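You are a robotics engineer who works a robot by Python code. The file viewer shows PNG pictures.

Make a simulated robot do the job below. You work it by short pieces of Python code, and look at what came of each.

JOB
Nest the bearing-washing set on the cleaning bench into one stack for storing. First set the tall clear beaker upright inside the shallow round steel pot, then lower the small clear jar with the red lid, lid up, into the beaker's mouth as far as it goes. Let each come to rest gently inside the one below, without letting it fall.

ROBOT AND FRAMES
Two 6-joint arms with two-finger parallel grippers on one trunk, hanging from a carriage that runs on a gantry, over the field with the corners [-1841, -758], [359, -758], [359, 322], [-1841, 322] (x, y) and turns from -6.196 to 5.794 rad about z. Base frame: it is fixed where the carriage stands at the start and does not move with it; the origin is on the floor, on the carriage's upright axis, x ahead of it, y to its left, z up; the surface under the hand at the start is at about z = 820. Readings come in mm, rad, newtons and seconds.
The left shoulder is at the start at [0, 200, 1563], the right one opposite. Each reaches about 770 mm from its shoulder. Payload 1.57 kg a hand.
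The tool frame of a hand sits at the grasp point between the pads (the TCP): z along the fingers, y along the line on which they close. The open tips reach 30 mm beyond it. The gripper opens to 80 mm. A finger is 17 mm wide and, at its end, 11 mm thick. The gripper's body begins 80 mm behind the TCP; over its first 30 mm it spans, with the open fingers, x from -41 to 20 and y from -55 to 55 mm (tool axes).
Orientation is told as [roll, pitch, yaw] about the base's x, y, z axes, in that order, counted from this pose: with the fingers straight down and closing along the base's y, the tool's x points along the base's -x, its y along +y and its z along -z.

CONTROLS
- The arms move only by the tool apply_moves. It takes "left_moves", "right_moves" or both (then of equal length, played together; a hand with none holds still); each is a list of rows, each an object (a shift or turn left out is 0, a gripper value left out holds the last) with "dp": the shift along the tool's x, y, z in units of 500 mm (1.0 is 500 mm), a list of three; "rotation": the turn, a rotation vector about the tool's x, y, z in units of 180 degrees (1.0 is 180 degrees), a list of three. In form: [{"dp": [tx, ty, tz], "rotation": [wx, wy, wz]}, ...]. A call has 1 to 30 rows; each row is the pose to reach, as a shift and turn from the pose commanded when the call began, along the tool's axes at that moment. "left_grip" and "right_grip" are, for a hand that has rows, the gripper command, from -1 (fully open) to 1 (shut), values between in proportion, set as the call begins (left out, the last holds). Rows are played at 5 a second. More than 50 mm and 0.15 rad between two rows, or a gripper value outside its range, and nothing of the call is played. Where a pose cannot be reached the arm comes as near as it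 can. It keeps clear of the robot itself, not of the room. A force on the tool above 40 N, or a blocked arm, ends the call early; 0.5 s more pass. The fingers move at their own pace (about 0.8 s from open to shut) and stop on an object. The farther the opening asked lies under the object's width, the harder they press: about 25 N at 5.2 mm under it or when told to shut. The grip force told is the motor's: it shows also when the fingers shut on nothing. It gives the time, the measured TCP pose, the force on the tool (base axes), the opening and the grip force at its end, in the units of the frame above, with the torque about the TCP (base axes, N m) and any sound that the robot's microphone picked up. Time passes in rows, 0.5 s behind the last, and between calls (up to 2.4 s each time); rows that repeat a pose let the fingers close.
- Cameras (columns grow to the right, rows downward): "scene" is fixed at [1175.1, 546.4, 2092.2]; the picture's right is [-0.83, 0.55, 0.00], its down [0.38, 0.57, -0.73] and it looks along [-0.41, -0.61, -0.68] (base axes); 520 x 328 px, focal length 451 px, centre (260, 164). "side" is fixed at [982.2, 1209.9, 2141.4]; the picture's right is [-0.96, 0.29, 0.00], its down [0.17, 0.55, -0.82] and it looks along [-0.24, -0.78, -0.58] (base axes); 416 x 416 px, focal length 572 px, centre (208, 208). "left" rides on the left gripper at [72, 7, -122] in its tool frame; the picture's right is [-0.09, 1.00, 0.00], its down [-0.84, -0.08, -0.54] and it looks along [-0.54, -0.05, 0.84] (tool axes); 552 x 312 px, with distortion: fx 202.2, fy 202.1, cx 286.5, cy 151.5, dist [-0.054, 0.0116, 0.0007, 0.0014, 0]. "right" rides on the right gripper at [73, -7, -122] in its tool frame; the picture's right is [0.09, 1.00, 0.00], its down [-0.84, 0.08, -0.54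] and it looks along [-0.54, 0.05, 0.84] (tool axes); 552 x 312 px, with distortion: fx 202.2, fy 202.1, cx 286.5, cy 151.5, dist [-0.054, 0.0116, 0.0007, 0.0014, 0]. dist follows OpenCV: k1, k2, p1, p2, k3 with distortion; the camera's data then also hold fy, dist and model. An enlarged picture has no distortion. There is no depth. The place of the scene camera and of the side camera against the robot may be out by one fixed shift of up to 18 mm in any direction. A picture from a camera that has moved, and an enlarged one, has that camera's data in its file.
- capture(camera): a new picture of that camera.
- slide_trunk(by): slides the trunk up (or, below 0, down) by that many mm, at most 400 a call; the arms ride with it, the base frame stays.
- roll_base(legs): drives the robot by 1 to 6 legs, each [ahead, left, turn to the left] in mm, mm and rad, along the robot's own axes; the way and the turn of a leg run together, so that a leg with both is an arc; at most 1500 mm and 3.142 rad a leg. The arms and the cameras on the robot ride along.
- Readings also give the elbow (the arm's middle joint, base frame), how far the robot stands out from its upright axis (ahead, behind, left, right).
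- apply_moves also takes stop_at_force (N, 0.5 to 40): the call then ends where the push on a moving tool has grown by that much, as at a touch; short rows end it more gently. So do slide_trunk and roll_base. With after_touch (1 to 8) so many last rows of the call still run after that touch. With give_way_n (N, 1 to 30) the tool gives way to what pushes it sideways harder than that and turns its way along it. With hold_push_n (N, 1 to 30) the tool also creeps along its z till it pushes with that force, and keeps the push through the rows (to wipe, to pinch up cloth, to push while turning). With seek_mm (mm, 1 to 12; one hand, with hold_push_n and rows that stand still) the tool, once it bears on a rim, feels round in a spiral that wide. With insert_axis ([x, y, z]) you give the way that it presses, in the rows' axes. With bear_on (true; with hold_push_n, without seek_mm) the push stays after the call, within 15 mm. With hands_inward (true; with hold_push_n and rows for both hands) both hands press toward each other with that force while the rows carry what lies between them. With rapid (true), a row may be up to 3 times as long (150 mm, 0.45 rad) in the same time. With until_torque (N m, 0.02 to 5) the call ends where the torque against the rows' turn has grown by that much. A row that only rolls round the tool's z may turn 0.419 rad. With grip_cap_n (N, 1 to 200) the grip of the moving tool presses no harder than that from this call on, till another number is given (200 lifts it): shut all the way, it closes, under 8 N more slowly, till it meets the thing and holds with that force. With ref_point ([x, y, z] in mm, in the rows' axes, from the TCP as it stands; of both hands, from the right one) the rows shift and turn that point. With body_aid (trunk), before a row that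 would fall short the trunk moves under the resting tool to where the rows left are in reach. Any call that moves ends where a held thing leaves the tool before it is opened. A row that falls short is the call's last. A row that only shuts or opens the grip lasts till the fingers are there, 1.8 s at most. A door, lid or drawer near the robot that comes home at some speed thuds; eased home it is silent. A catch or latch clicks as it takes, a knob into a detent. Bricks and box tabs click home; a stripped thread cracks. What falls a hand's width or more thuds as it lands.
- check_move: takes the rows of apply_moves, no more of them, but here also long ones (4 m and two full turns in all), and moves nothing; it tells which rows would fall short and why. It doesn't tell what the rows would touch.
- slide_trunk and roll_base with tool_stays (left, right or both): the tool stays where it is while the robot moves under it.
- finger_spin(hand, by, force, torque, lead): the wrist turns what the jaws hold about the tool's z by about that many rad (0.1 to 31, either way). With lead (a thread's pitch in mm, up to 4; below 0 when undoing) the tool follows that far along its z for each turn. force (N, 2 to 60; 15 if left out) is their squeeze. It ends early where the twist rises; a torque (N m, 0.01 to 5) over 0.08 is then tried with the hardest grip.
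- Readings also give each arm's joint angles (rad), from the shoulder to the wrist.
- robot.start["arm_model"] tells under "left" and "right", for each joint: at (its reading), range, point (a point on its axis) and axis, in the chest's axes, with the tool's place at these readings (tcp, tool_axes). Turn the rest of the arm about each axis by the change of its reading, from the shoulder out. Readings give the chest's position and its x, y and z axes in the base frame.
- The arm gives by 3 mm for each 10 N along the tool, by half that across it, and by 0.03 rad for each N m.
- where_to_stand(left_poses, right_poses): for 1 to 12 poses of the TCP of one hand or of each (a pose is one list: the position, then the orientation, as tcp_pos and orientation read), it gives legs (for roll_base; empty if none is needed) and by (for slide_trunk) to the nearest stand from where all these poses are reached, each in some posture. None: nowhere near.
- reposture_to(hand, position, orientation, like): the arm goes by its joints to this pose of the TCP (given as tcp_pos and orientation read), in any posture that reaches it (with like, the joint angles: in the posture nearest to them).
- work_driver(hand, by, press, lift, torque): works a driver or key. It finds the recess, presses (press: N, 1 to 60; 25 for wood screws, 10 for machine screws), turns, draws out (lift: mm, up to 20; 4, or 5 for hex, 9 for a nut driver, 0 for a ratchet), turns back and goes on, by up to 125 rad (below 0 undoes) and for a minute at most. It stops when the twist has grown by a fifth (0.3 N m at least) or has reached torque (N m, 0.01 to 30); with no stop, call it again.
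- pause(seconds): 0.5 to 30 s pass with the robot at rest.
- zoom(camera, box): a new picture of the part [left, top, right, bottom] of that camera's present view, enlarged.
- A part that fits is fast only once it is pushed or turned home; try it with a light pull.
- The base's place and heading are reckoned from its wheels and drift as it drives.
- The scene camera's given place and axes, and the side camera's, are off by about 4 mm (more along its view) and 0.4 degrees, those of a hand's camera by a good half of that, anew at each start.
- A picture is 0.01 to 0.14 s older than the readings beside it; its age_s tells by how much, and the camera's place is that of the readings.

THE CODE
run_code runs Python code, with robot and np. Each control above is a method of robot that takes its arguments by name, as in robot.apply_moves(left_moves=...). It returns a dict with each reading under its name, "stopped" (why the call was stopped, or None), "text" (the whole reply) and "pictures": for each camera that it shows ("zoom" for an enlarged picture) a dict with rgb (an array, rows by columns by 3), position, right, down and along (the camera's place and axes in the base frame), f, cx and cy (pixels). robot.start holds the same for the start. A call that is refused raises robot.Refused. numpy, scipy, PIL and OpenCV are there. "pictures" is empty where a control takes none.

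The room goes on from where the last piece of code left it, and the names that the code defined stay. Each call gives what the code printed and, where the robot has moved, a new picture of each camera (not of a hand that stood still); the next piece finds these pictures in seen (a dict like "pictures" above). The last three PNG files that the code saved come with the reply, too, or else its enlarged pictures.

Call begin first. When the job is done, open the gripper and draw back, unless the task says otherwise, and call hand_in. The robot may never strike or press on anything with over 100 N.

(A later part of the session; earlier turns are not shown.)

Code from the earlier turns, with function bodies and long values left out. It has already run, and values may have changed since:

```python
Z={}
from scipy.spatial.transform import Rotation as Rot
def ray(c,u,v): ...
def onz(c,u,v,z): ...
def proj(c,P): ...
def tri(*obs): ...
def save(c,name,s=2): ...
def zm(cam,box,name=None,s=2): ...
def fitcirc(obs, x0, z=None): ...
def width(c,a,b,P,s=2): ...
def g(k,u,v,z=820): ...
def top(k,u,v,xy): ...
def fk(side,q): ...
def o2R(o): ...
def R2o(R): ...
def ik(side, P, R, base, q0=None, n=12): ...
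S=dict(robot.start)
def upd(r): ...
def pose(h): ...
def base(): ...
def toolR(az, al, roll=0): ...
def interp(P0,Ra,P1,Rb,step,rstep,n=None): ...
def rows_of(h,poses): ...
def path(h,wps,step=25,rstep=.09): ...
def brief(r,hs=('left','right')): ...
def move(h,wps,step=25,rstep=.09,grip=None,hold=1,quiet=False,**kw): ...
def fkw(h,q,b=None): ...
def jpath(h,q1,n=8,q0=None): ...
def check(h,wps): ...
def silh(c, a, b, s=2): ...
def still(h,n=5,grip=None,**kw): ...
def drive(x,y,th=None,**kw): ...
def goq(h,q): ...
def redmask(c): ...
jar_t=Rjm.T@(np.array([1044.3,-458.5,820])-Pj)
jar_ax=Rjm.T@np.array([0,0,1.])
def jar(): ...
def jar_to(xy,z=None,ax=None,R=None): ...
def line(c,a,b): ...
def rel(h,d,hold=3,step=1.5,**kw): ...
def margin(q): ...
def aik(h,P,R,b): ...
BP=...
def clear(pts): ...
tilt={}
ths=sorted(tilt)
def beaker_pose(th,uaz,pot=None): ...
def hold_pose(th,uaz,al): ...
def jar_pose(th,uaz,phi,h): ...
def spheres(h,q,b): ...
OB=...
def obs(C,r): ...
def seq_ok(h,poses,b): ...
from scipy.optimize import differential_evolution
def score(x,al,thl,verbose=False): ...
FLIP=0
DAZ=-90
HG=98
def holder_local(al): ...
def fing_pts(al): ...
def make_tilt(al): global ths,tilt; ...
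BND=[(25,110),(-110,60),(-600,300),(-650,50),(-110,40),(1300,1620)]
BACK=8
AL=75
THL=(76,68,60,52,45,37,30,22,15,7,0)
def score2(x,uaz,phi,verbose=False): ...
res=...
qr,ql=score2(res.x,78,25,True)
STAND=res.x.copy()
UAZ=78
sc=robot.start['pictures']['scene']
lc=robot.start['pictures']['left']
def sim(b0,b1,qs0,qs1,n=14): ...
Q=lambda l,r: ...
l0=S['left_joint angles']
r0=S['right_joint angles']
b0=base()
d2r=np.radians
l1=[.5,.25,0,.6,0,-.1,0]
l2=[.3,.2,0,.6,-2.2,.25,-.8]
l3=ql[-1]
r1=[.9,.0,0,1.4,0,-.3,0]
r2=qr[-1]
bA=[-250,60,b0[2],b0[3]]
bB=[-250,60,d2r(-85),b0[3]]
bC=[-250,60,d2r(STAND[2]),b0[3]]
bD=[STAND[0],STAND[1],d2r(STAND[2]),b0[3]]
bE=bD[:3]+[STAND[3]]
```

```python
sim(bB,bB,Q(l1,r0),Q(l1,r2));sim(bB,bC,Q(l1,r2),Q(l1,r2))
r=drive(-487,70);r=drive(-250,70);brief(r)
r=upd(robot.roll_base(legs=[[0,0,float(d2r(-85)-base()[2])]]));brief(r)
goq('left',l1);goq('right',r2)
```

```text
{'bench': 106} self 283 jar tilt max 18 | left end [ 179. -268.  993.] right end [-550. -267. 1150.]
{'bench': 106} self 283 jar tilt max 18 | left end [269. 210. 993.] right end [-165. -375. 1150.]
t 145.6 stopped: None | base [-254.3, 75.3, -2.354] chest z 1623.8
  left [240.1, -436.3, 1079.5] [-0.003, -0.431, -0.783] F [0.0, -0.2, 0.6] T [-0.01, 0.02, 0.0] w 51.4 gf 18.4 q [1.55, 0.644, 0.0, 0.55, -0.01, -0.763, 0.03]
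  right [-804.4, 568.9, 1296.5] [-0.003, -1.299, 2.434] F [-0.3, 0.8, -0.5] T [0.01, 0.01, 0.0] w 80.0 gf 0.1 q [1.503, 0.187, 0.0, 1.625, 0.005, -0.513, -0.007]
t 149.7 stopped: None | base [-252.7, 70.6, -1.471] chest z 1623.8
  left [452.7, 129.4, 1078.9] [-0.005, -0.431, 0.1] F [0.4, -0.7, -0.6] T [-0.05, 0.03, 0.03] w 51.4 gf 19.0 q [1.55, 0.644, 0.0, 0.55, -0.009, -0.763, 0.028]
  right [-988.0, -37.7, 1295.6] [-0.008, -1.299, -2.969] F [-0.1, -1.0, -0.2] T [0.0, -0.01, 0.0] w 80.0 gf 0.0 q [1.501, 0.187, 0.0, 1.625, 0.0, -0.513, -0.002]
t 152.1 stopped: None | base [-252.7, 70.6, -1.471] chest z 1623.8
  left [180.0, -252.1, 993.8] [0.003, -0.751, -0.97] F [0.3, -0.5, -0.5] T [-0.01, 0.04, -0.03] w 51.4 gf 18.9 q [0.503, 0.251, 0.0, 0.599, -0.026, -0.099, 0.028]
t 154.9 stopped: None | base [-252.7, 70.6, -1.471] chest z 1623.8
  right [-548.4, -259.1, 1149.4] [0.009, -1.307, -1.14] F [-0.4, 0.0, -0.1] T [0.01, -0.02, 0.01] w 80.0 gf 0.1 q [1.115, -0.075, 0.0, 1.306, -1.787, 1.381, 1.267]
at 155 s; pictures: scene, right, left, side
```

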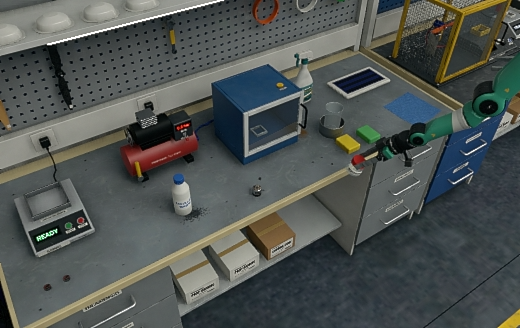

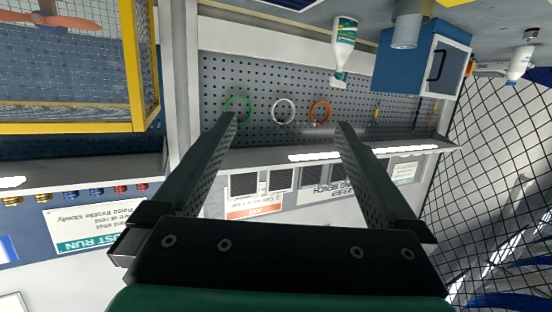

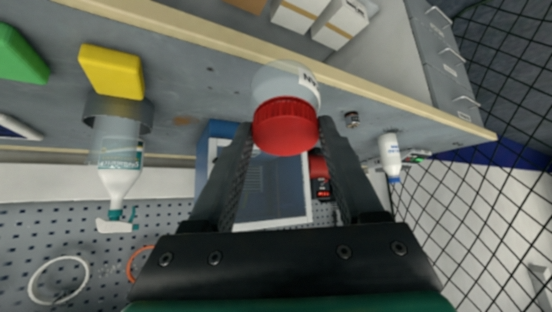

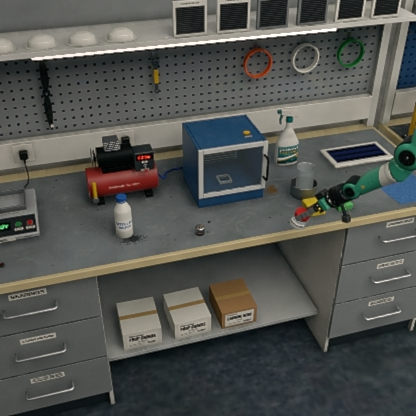

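```python
r=upd(robot.roll_base(legs=[[0,0,float(d2r(STAND[2])-base()[2])]]));brief(r)
goq('left',l2);print(jar())
goq('left',l3);print(jar())
Z['l10']=zm('left',[196,20,376,160],'a.png')
```

```text
t 164.0 stopped: None | base [-252.6, 73.8, -0.541] chest z 1623.8
  left [264.4, 229.0, 993.6] [-0.004, -0.751, -0.031] F [0.6, 0.6, -0.4] T [0.02, 0.06, 0.0] w 51.4 gf 18.6 q [0.51, 0.253, 0.0, 0.595, 0.056, -0.098, -0.058]
  right [-161.7, -362.0, 1151.2] [0.002, -1.308, -0.201] F [0.0, -0.8, 0.1] T [0.02, -0.01, 0.04] w 80.0 gf 0.0 q [1.115, -0.077, 0.0, 1.307, -1.785, 1.381, 1.267]
Traceback (most recent call last):
  File "code45", line 3, in <module>
    goq('left',l2);print(jar())
    ~~~^^^^^^^^^^^
  File "code24", line 6, in goq
    r=upd(robot.reposture_to(hand=h,position=P.tolist(),orientation=R2o(R).tolist(),like=q.tolist()));brief(r,[h]);return r
          ~~~~~~~~~~~~~~~~~~^^^^^^^^^^^^^^^^^^^^^^^^^^^^^^^^^^^^^^^^^^^^^^^^^^^^^^^^^^^^^^^^^^^^^^^^
Refused: it found no way there; nothing moved
at 164 s; pictures: scene, right, left, side
```

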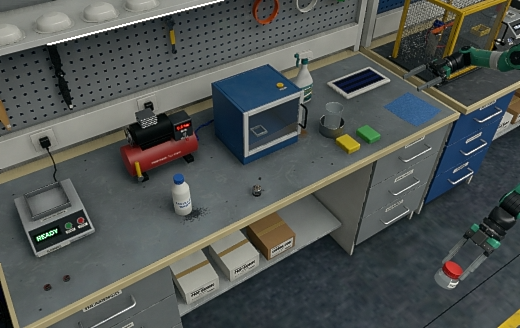

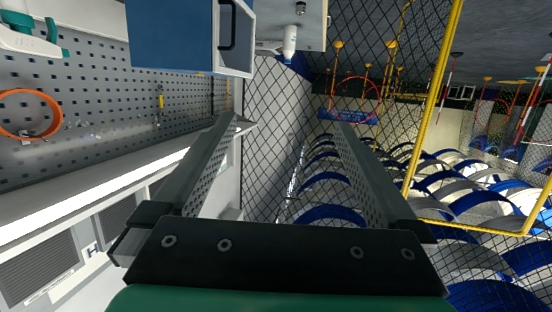

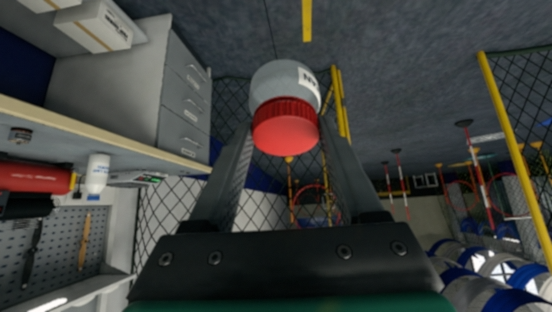

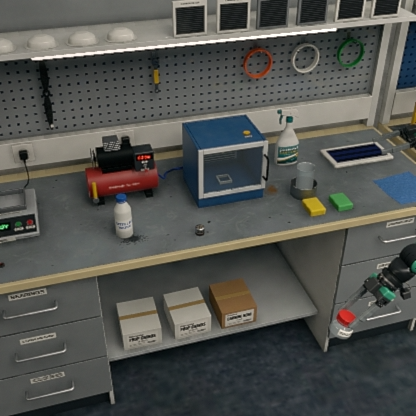

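```python
lq=np.array(S['left_joint angles']);b=base();rq=S['right_joint angles']
la=np.array([.4,.1,0,.7,0,.55,0]);lb=np.array([.2,.1,0,.8,-1.1,.7,-.1]);lc_=np.array([0.1,.1,0,1.1,-2.0,1.0,-.6])
seqs=[lq,la,lb,lc_,l3]
w=[]
for a_,b_ in zip(seqs[:-1],seqs[1:]):
    sim(b,b,Q(a_,rq),Q(b_,rq));w+=jpath('left',b_,5,a_)
check('left',w[:10]);check('left',w)
```

```text
{} self 283 jar tilt max 53 | left end [ 274.  185. 1089.] right end [-161. -360. 1151.]
{} self 283 jar tilt max 62 | left end [ 186.  -11. 1098.] right end [-161. -360. 1151.]
{} self 275 jar tilt max 73 | left end [  98.  -62. 1092.] right end [-161. -360. 1151.]
{} self 149 jar tilt max 77 | left end [ -11. -106. 1181.] right end [-161. -360. 1151.]
every row is in reach
left hand would fall short: row 17, 18, 19, 20, 21, 22 (row 17: joint 4 at its end (1 is at the shoulder); short by 5.0 mm and 2.269 rad; another posture of the arm reaches the last pose; with body_aid the robot looks for a place from which the rows are in reach)
at 164 s; pictures: scene, side
```

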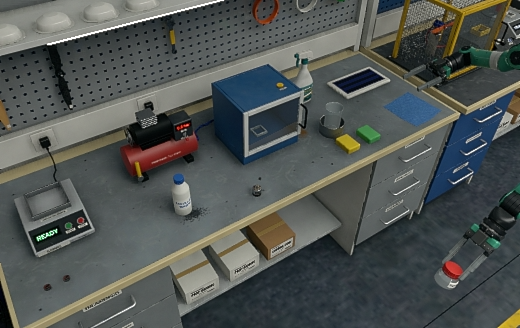

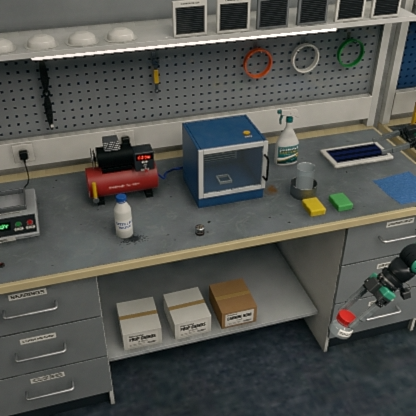

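```python
r=move('left',w[:10],step=30,rstep=.1);print(jar())
if not r['stopped'] and check('left',w[10:]):
    r=move('left',w[10:],step=30,rstep=.1);print(jar())
Z['l10']=zm('left',[196,20,376,160],'a.png')
```

```text
t 169.6 stopped: None | base [-252.6, 73.8, -0.541] chest z 1623.8
  left [186.0, -12.1, 1097.8] [1.261, -0.64, -2.357] F [-0.2, 0.6, -0.7] T [0.05, 0.0, 0.03] w 51.4 gf 18.9 q [0.208, 0.106, 0.0, 0.789, -1.105, 0.712, -0.103]
  > left joints allow a turn about the tool's z of: [2.793, -2.967]
(array([ 236.73,  -59.21, 1068.16]), array([-0.73,  0.49,  0.47]))
every row is in reach
t 175.6 stopped: None | base [-252.6, 73.8, -0.541] chest z 1623.8
  left [-10.1, -104.9, 1180.2] [0.618, 0.771, 1.938] F [0.4, 0.1, -0.6] T [0.05, -0.02, -0.01] w 51.4 gf 18.4 q [-0.157, 0.042, 0.0, 1.63, -2.227, 1.415, -0.792]
  > left joints allow a turn about the tool's z of: [2.094, -3.665]
(array([ -29.42, -171.79, 1151.49]), array([0.2 , 0.95, 0.24]))
at 176 s; pictures: scene, left, side, a.png
```

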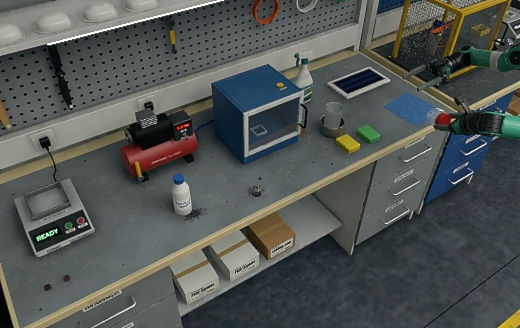

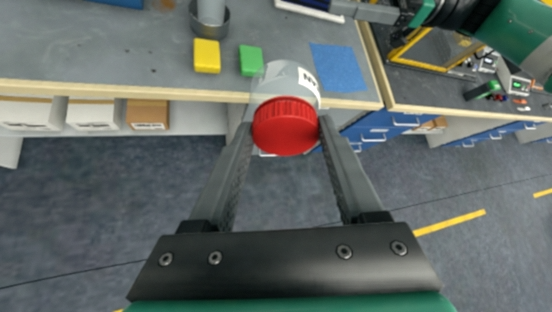

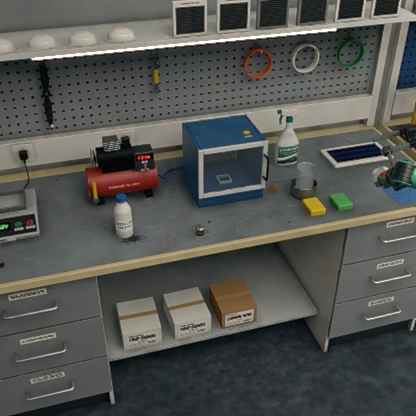

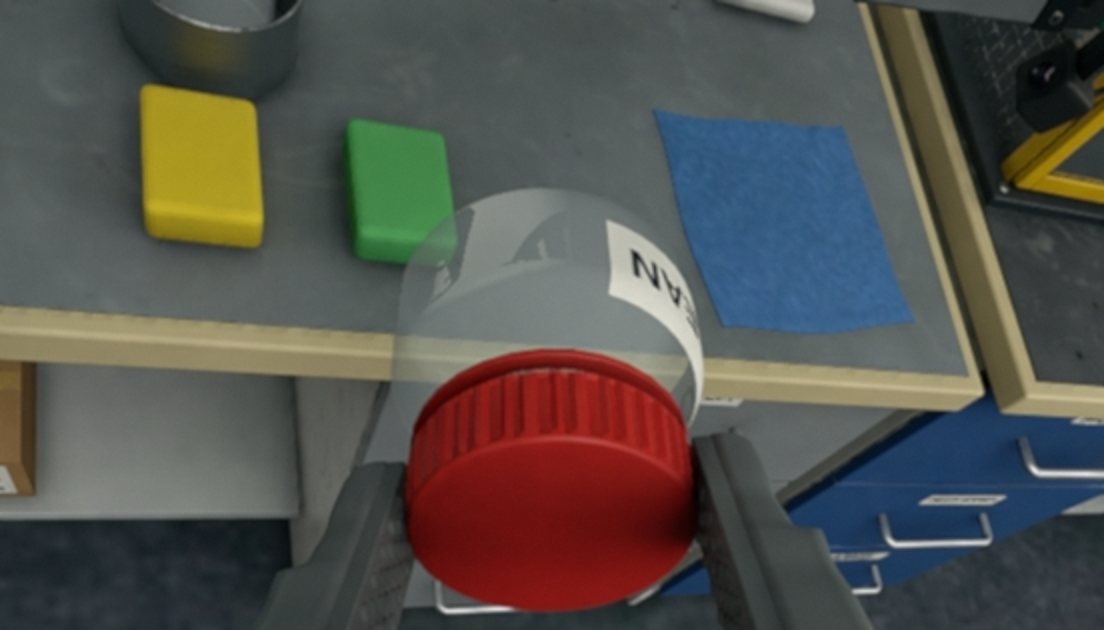

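```python
r=drive(STAND[0],STAND[1]);brief(r)
r=upd(robot.slide_trunk(by=-140));brief(r)
Z['r11']=zm('right',[166,0,406,140],'a.png')
Z['l11']=zm('left',[186,0,386,130],'b.png')
Z['s11']=zm('scene',[280,70,420,170],'c.png')
```

```text
t 184.4 stopped: None | base [-162.5, -145.9, -0.534] chest z 1624.8
  left [81.3, -321.3, 1181.3] [0.618, 0.768, 1.942] F [0.9, 0.0, -0.7] T [0.02, 0.01, -0.03] w 51.4 gf 19.0 q [-0.159, 0.04, 0.0, 1.632, -2.229, 1.414, -0.791]
  right [-69.2, -578.9, 1150.7] [0.002, -1.308, -0.199] F [0.1, 0.7, 0.4] T [-0.01, -0.02, -0.01] w 80.0 gf 0.2 q [1.115, -0.077, 0.0, 1.307, -1.785, 1.381, 1.267]
t 186.7 stopped: None | base [-162.6, -145.8, -0.534] chest z 1484.3
  left [82.0, -321.8, 1041.5] [0.618, 0.768, 1.942] F [0.0, 0.1, -0.4] T [0.02, -0.02, 0.0] w 51.4 gf 18.9 q [-0.159, 0.038, 0.0, 1.634, -2.229, 1.414, -0.789]
  right [-68.5, -579.7, 1011.4] [0.004, -1.307, -0.199] F [-0.2, -0.4, -0.5] T [0.01, 0.01, 0.0] w 80.0 gf 0.0 q [1.115, -0.077, 0.0, 1.311, -1.787, 1.381, 1.271]
at 187 s; pictures: scene, right, left, side, a.png, b.png, c.png
```

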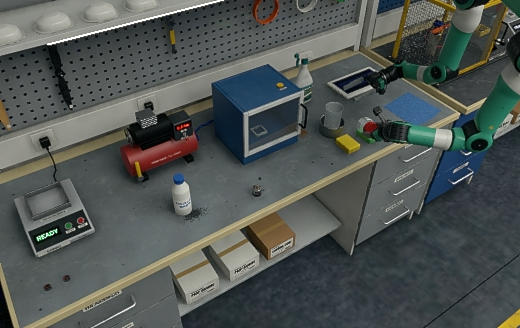

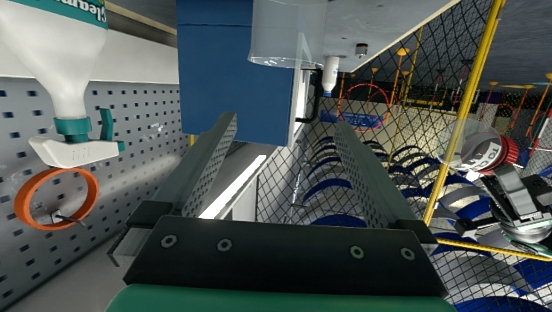

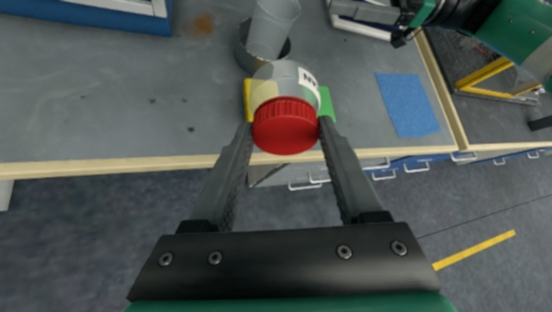

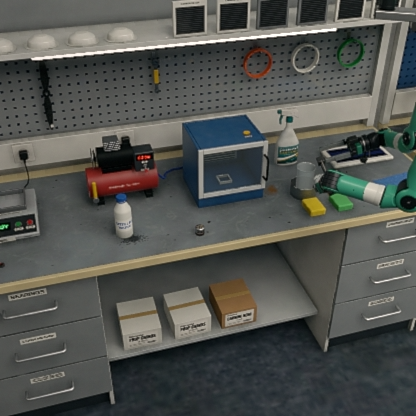

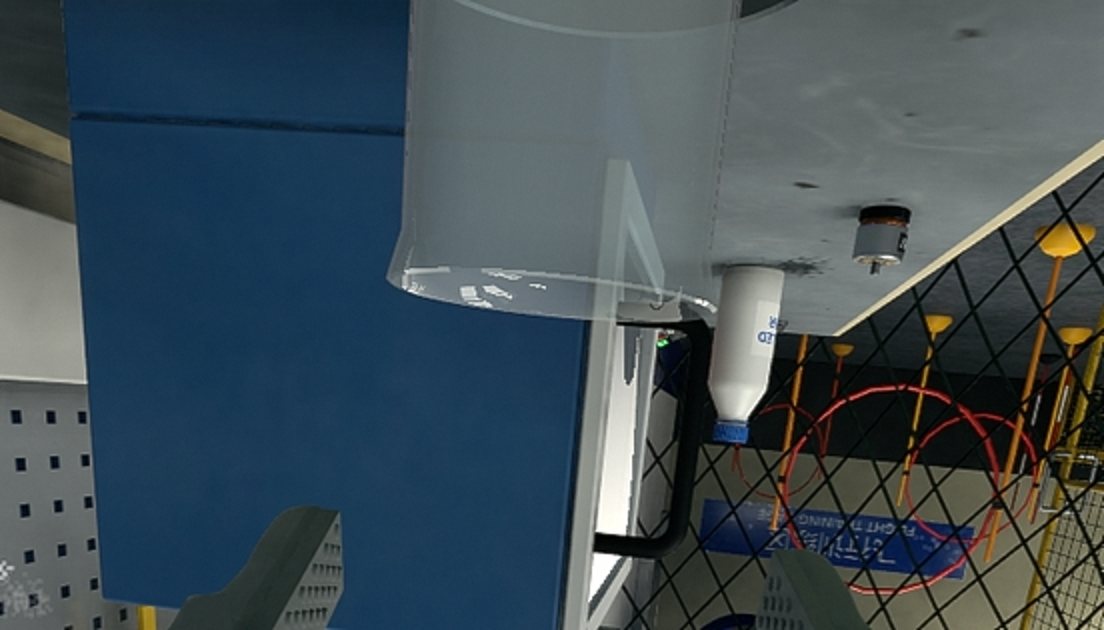

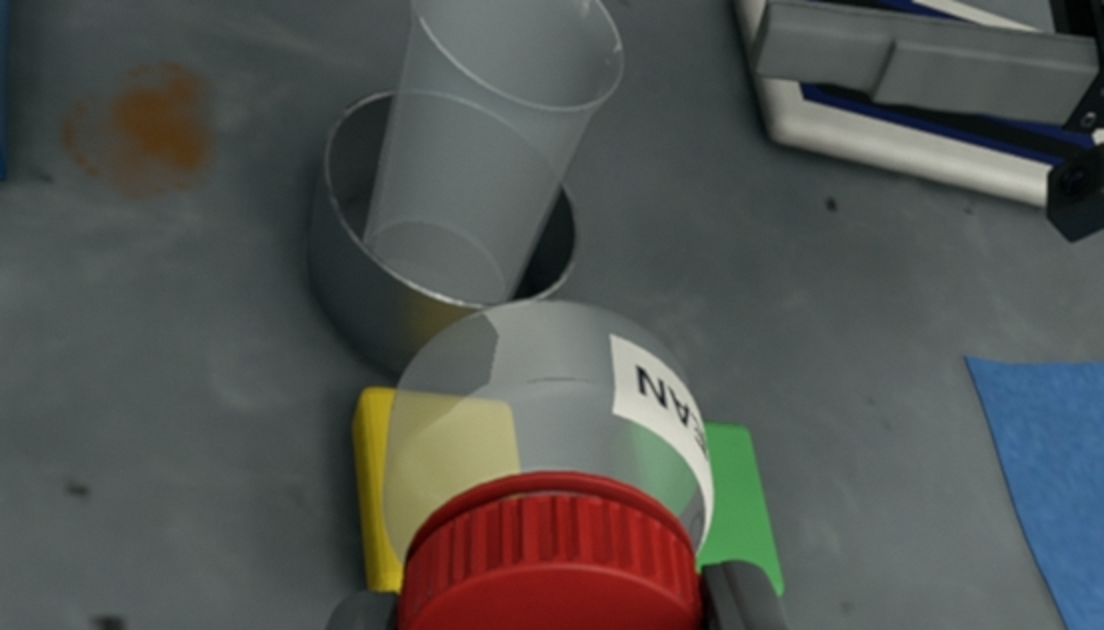

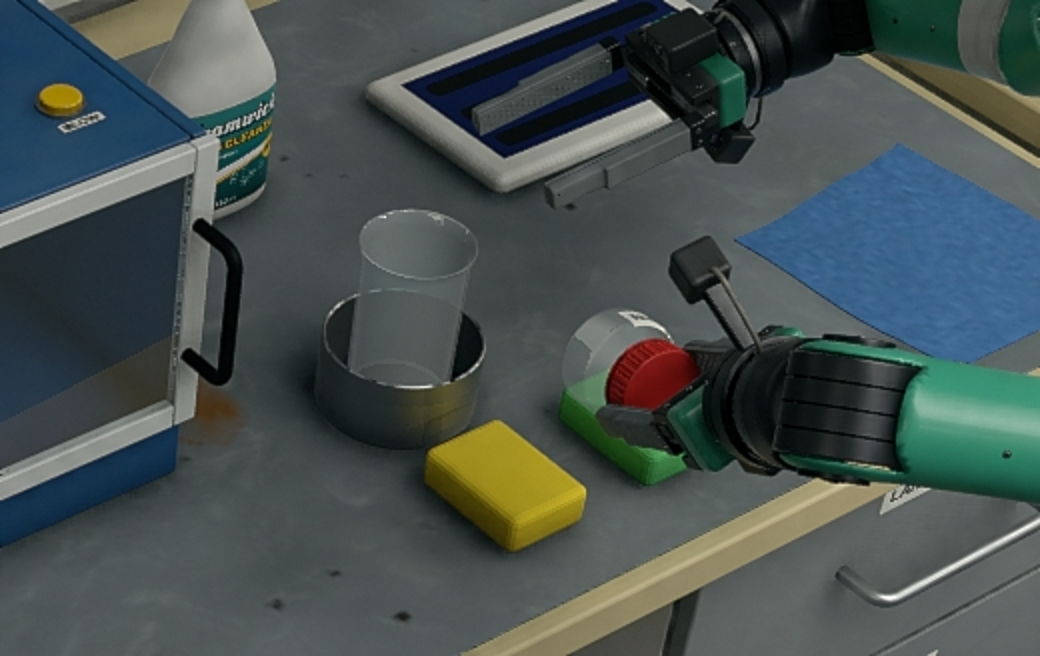

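```python
def lineset(items):
    A=[];bb=[]
    for c,a,b_ in items:
        n,k,wd=line(c,a,b_);A.append(n);bb.append(k);print('  width',round(wd,1),n,k-n@[17,-600])
    return np.linalg.lstsq(np.array(A),np.array(bb),rcond=None)[0]
print('beaker',lineset([(Z['r11'],(387,279),(716,312)),(Z['r11'],(404,130),(727,150)),(Z['l11'],(393,100),(572,160)),(Z['l11'],(366,232),(520,285))]))
print('rim l',fitcirc([(Z['l11'],[(414,10),(450,57),(500,94),(560,111),(605,98),(624,60),(602,3)],2)],[17,-600,39,0],948))
print('pot l',fitcirc([(Z['l11'],[(324,165),(345,110),(385,92),(355,240),(410,284),(480,307),(555,288),(579,235),(565,187)],2)],[17,-600,54,0],872))
r=upd(robot.slide_trunk(by=float(STAND[3]-S['chest position'][2]),stop_at_force=4));brief(r)
Z['r12']=zm('right',[166,0,406,160],'a.png')
Z['l12']=zm('left',[186,0,386,130],'b.png')
```

```text
width 77.7 [0.18 0.98] -1.395607271232052
  width 72.6 [0.18 0.98] -1.1498417605133682
  width 70.5 [ 0.94 -0.35] -1.1990852030417045
  width 70.8 [ 0.94 -0.35] -1.9343877176109459
beaker [  14.99 -600.92]
rim l (array([  15. , -600.8,   39.3]), array([ 0.4, -0.7,  0.1,  0.4, -0.2, -0. ,  0. ]))
pot l (array([  18.1, -599.7,   54.8]), array([-0.6,  0.4,  0.3, -0. , -0.2,  0.3,  0.3,  0.1, -0.6]))
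t 191.2 stopped: None | base [-162.6, -145.8, -0.534] chest z 1425.3
  left [81.0, -321.8, 983.4] [0.618, 0.768, 1.942] F [0.1, 0.5, -0.3] T [0.02, 0.02, -0.02] w 51.4 gf 19.2 q [-0.159, 0.04, 0.0, 1.632, -2.229, 1.412, -0.789]
  right [-68.7, -580.3, 952.7] [0.005, -1.307, -0.198] F [0.5, -0.4, 0.5] T [0.04, 0.02, -0.01] w 80.0 gf 0.1 q [1.115, -0.075, 0.0, 1.304, -1.785, 1.381, 1.265]
at 191 s; pictures: scene, right, left, side, a.png, b.png
```

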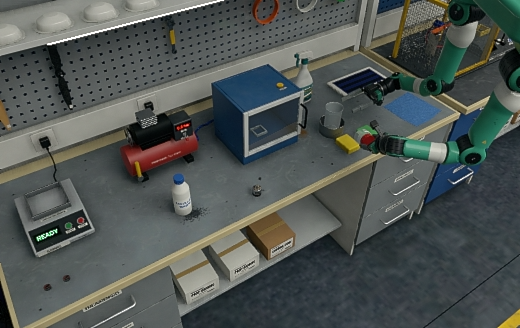

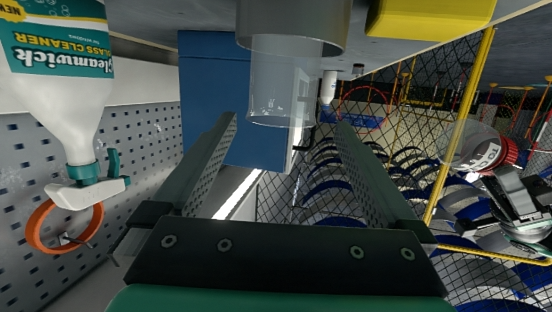

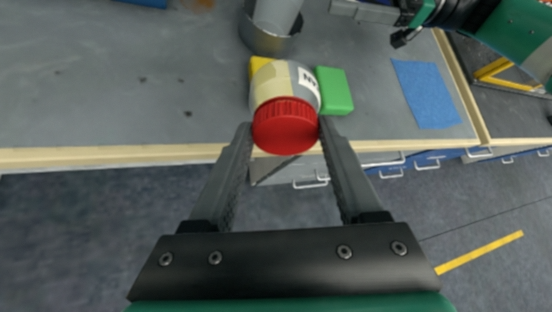

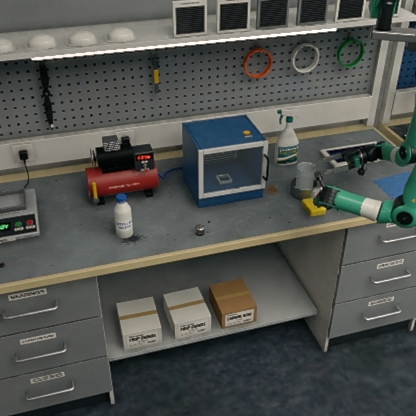

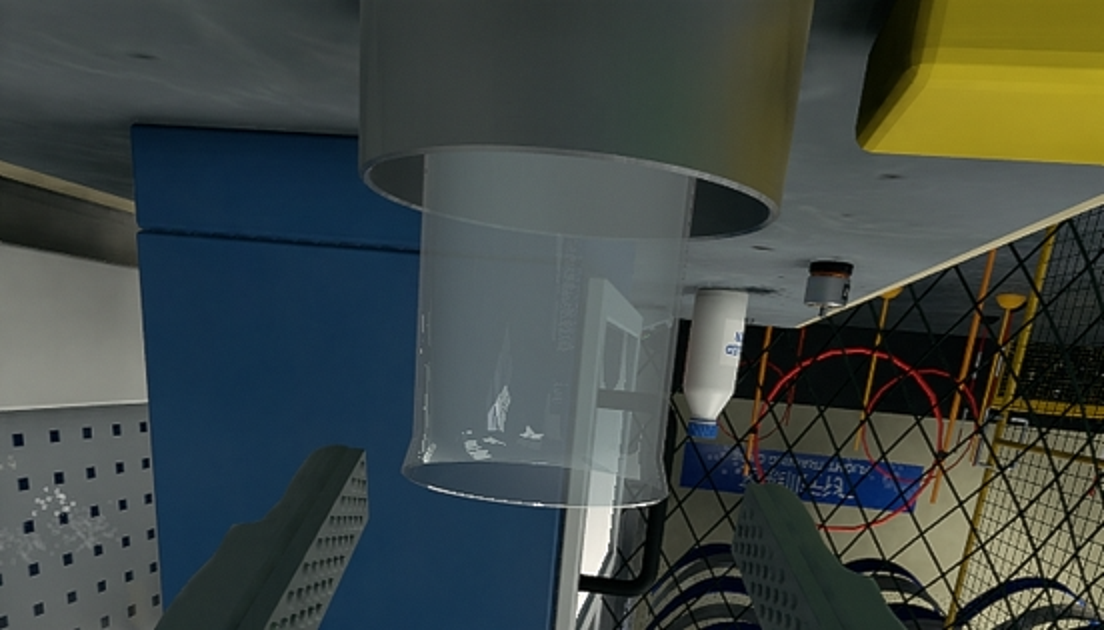

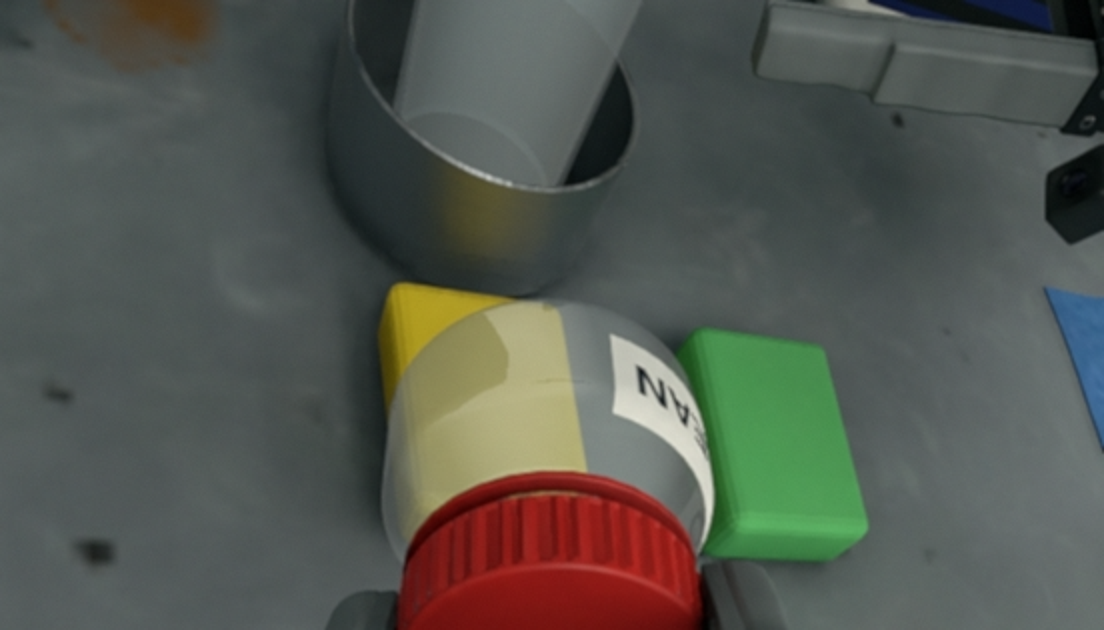

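```python
print(lineset([(Z['r12'],(402,469),(667,497)),(Z['r12'],(420,300),(683,320)),(Z['l12'],(400,80),(592,125))]))
print(lineset([(Z['r12'],(361,170),(780,212)),(Z['l12'],(346,20),(637,125))]))
POT=np.array([18.2,-599.4]);BK0=np.array([15,-601.,824])
Ru=Rot.from_euler('z',UAZ,degrees=True).as_matrix()
Pl,Rl=holder_local(AL);Pgr=BK0+Ru@Pl;Rgr=Ru@Rl;print(Pgr,Rgr[:,2])
w=[(Pgr-Rgr[:,2]*62,Rgr),(Pgr,Rgr)]
if check('right',w):
    r=move('right',w[:1],step=8,hold=3)
    r=move('right',w[1:],step=6,hold=3,stop_at_force=3)
    Z['r13']=zm('right',[146,10,426,230],'a.png')
    Z['s13']=zm('scene',[290,85,390,150],'b.png')
```

```text
width 77.3 [0.18 0.98] -2.167382999891629
  width 71.7 [0.18 0.98] -1.4220107496756782
  width 71.2 [ 0.94 -0.35] -0.31274478213046564
[  16.06 -601.65]
  width 107.8 [0.17 0.99] 1.2324077138069924
  width 107.9 [ 0.94 -0.34] 3.285990474186235
[  20.71 -599.38]
[   7.44 -599.39  924.07] [ 0.94 -0.2  -0.26]
every row is in reach
t 192.4 stopped: None | base [-162.6, -145.8, -0.534] chest z 1425.3
  right [-52.7, -587.0, 939.8] [0.006, -1.308, -0.215] F [0.2, -0.5, -0.3] T [-0.01, 0.02, 0.03] w 80.0 gf 0.1 q [1.035, -0.042, 0.0, 1.21, -1.74, 1.283, 1.22]
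  > right joints allow a turn about the tool's z of: [1.745, -4.189]
t 195.7 stopped: None | base [-162.6, -145.8, -0.534] chest z 1425.3
  right [9.2, -599.0, 923.6] [0.006, -1.308, -0.215] F [-0.3, 0.3, 0.4] T [-0.01, 0.0, -0.02] w 80.0 gf 0.0 q [0.78, 0.07, 0.0, 0.993, -1.59, 1.044, 1.131]
  > right joints allow a turn about the tool's z of: [1.745, -4.014]
at 196 s; pictures: scene, right, side, a.png, b.png
```

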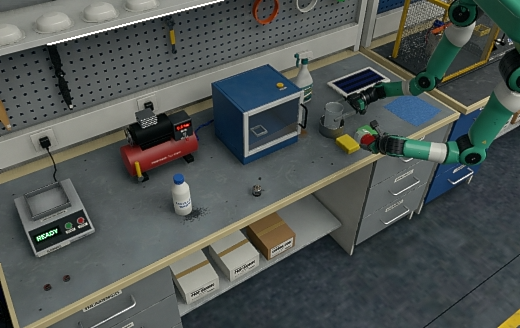

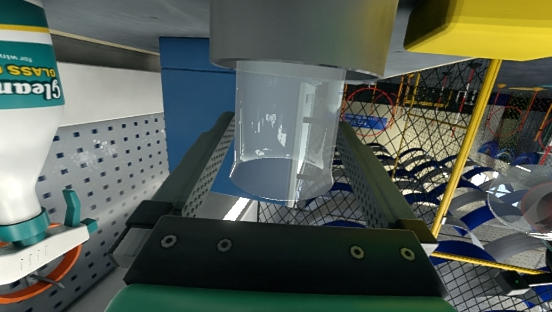

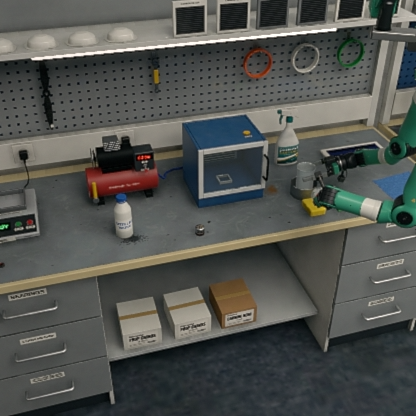

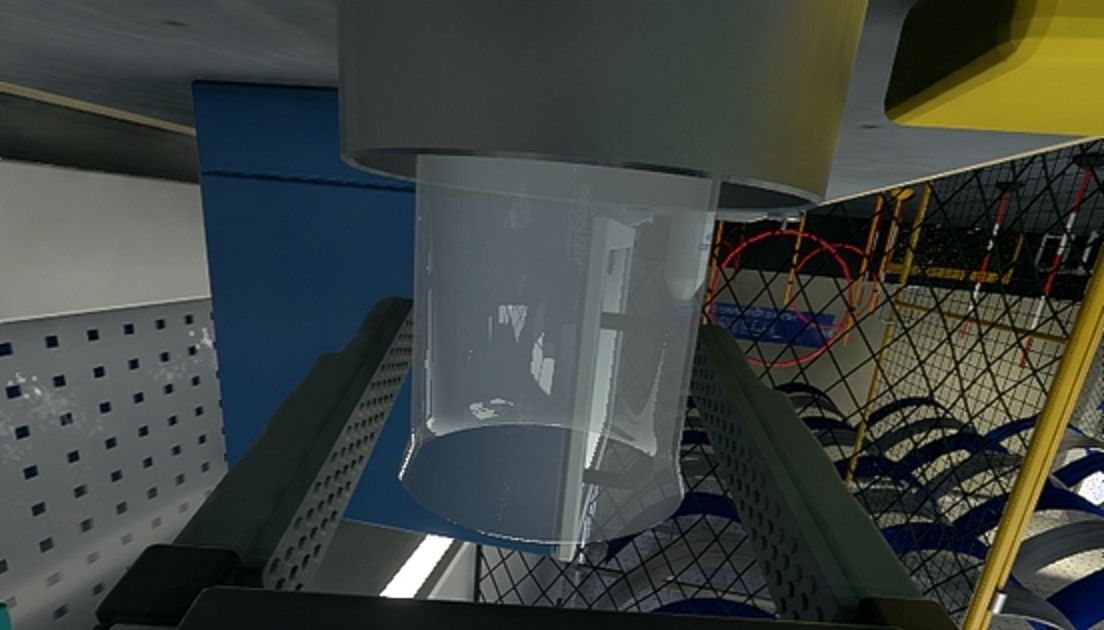

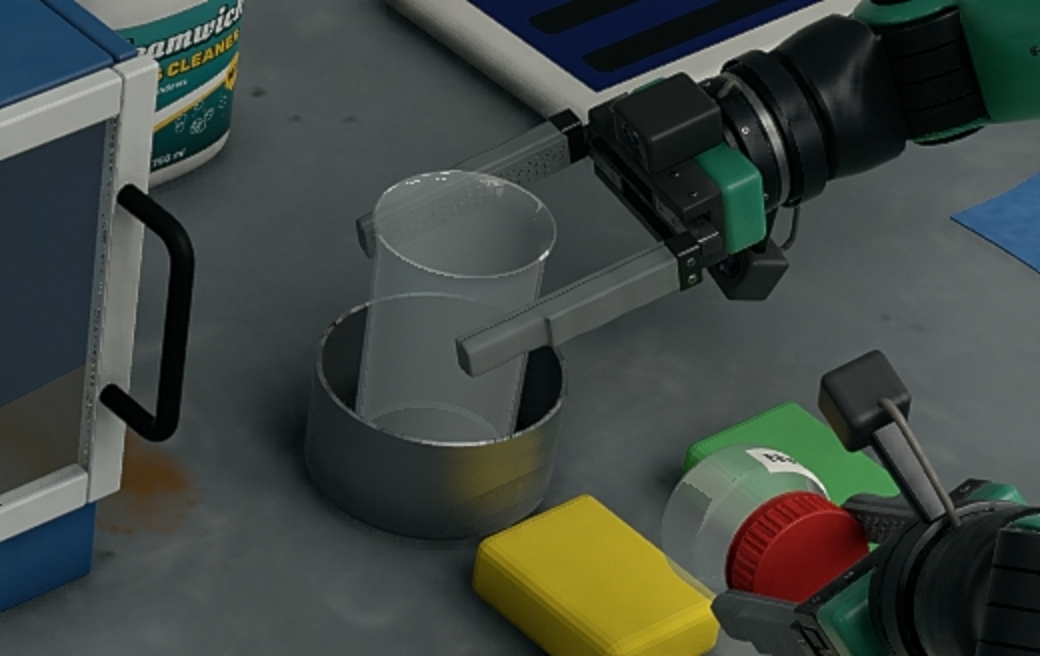

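```python
r=still('right',8,grip=1,grip_cap_n=18)
r=upd(robot.pause(seconds=.5))
Pq,Rq=pose('right')
o=np.array([15.6,-601.2,824]);o-=Rq[:,1]*((o+[0,0,98]-Pq)@Rq[:,1]);print(o,Pq)
bk_t=Rq.T@(o-Pq);bk_R=Rq.T@Ru;print(bk_t)
POT=np.array([18.8,-599.4])
def beaker():
    P,R=pose('right');return P+R@bk_t,R@bk_R
def hold_at(th,dz=0):
    o,Rb=beaker_pose(th,UAZ);R=Rb@bk_R.T;return (o+[0,0,dz]-R@bk_t,R)
def tilt_now(): return np.degrees(np.arccos(beaker()[1][2,2]))
w=[(Pq+[0,0,6],None)]+[hold_at(t,1) for t in range(0,36,5)]
if 66<S['right_width']<75 and check('right',w):
    r=move('right',w,step=4,rstep=.035,hold=3,stop_at_force=3.5);print(beaker()[0],tilt_now())
    Z['r13']=zm('right',[146,10,426,230],'a.png')
    Z['s13']=zm('scene',[290,85,390,150],'b.png')
    Z['l13']=zm('left',[186,0,386,130],'c.png')
```

```text
t 198.1 stopped: None | base [-162.6, -145.8, -0.534] chest z 1425.3
  right [9.2, -599.2, 923.6] [0.012, -1.31, -0.221] F [-0.4, 1.2, 3.6] T [0.07, 0.02, 0.0] w 71.1 gf 15.0 q [0.78, 0.072, 0.0, 0.99, -1.59, 1.045, 1.131]
  > right joints allow a turn about the tool's z of: [1.745, -4.014]
[  15.73 -600.58  824.  ] [   9.2 -599.2  923.6]
[94.51 -0.3  32.13]
every row is in reach
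t 204.2 stopped: None | base [-162.6, -145.8, -0.534] chest z 1425.3
  right [19.1, -556.2, 933.6] [-1.217, -0.913, 0.923] F [-0.1, 0.7, -0.7] T [0.0, -0.03, 0.03] w 71.1 gf 14.3 q [0.579, -0.147, 0.0, 1.222, -1.347, 0.757, 0.443]
  > right joints allow a turn about the tool's z of: [2.443, -3.316]
[  13.53 -613.68  852.18] 35.17255312427899
at 204 s; pictures: scene, right, side, a.png, b.png, c.png
```

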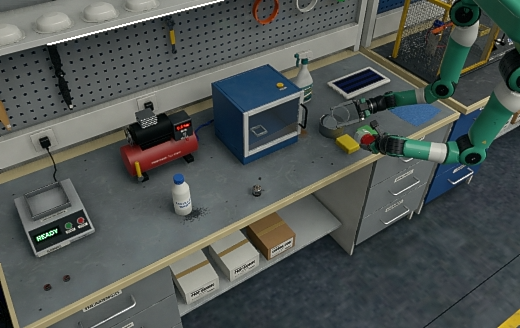

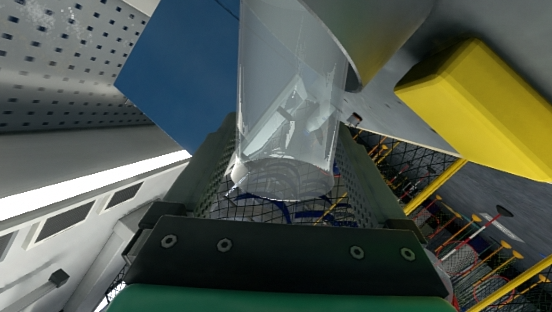

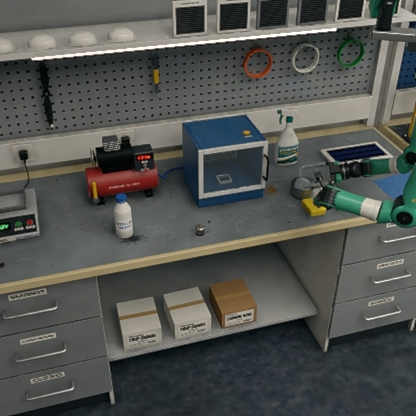

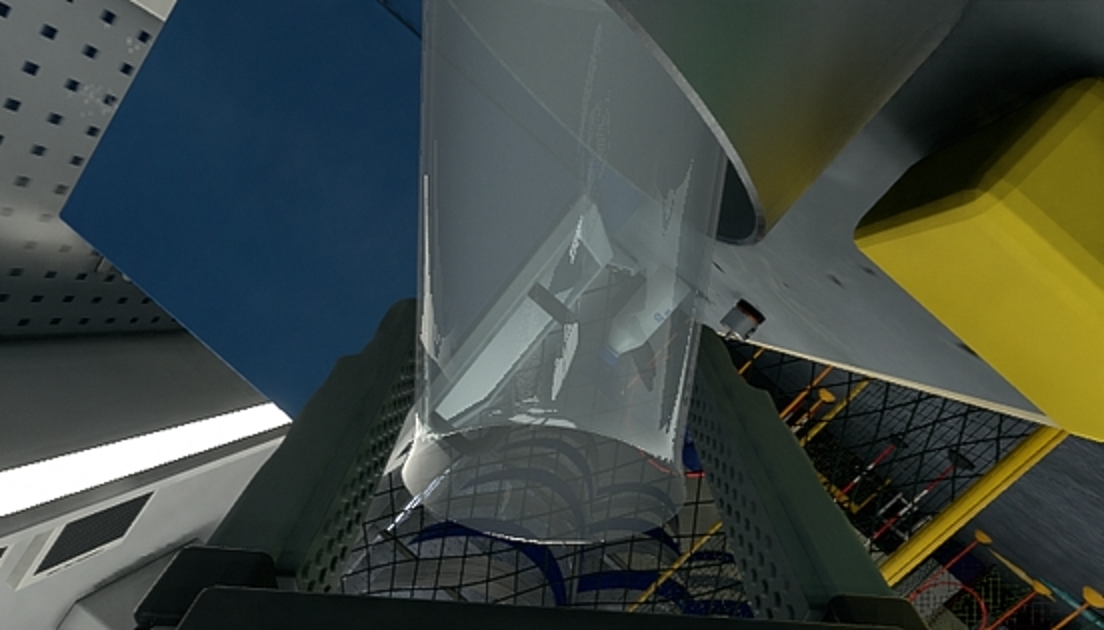

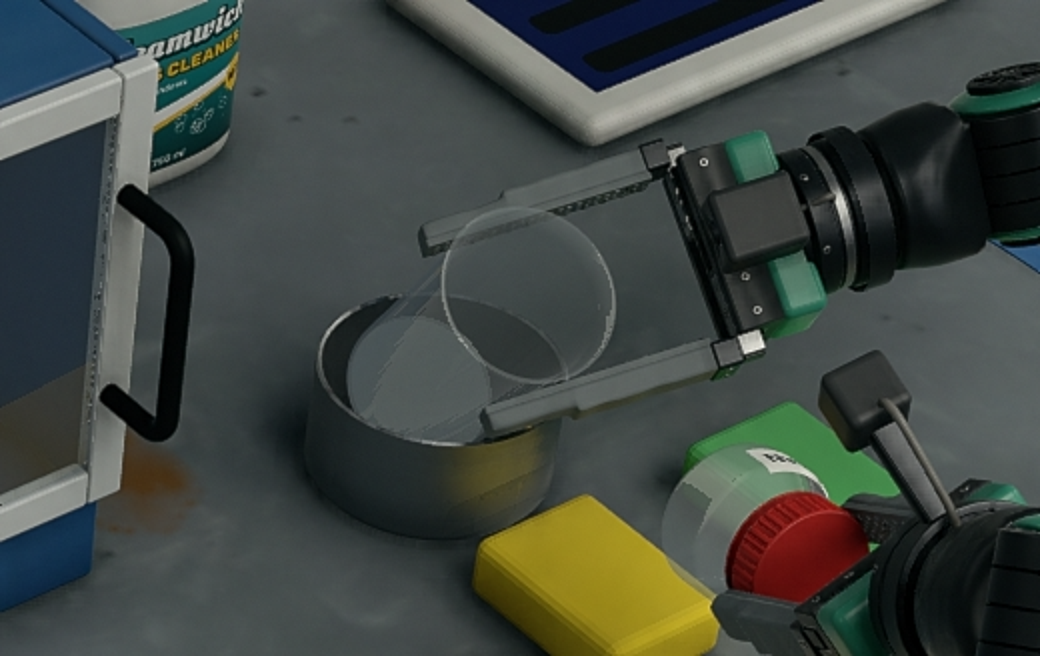

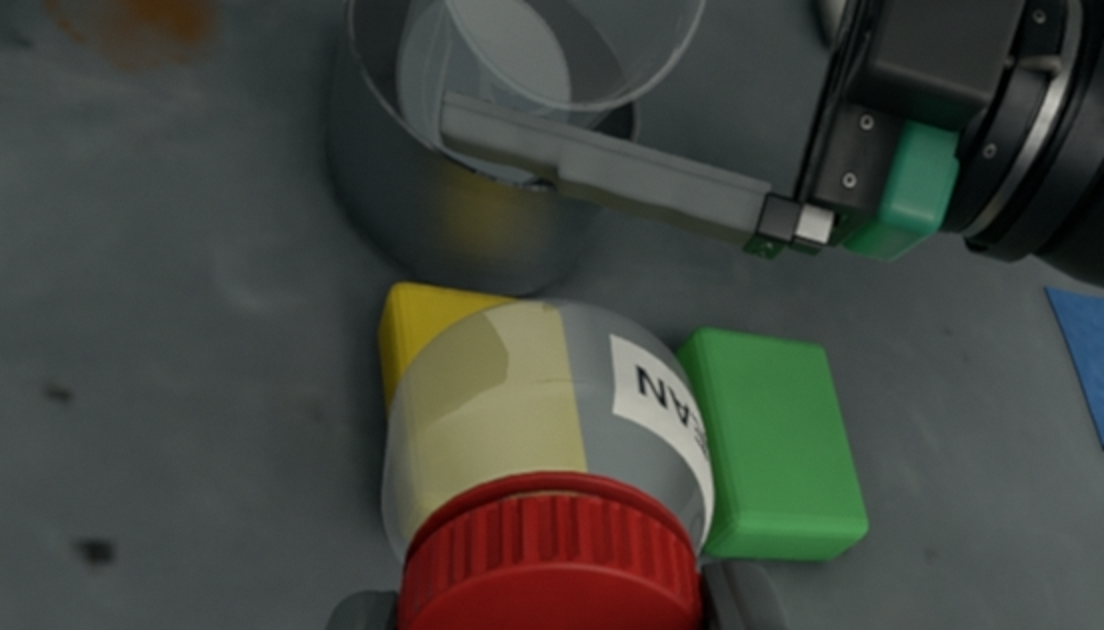

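```python
w=[hold_at(t,1.5) for t in (40,45,50,55,60,65,70,73,76)]
if check('right',w):
    r=move('right',w,step=4,rstep=.035,hold=3,stop_at_force=3.5);print(beaker()[0],tilt_now())
    Z['r14']=zm('right',[146,10,526,270],'a.png')
    Z['s14']=zm('scene',[290,85,390,150],'b.png')
    Z['l14']=zm('left',[186,0,386,130],'c.png')
```

```text
every row is in reach
t 210.4 stopped: None | base [-162.6, -145.8, -0.534] chest z 1425.3
  right [32.0, -506.1, 924.0] [-1.507, -0.235, 1.091] F [0.1, 0.9, -0.5] T [0.03, -0.03, 0.03] w 71.1 gf 15.0 q [0.213, -0.176, 0.0, 1.007, -0.44, 0.723, -1.016]
  > right joints allow a turn about the tool's z of: [4.014, -1.92]
[  18.22 -602.08  900.3 ] 76.23429238267009
at 210 s; pictures: scene, right, side, a.png, b.png, c.png
```

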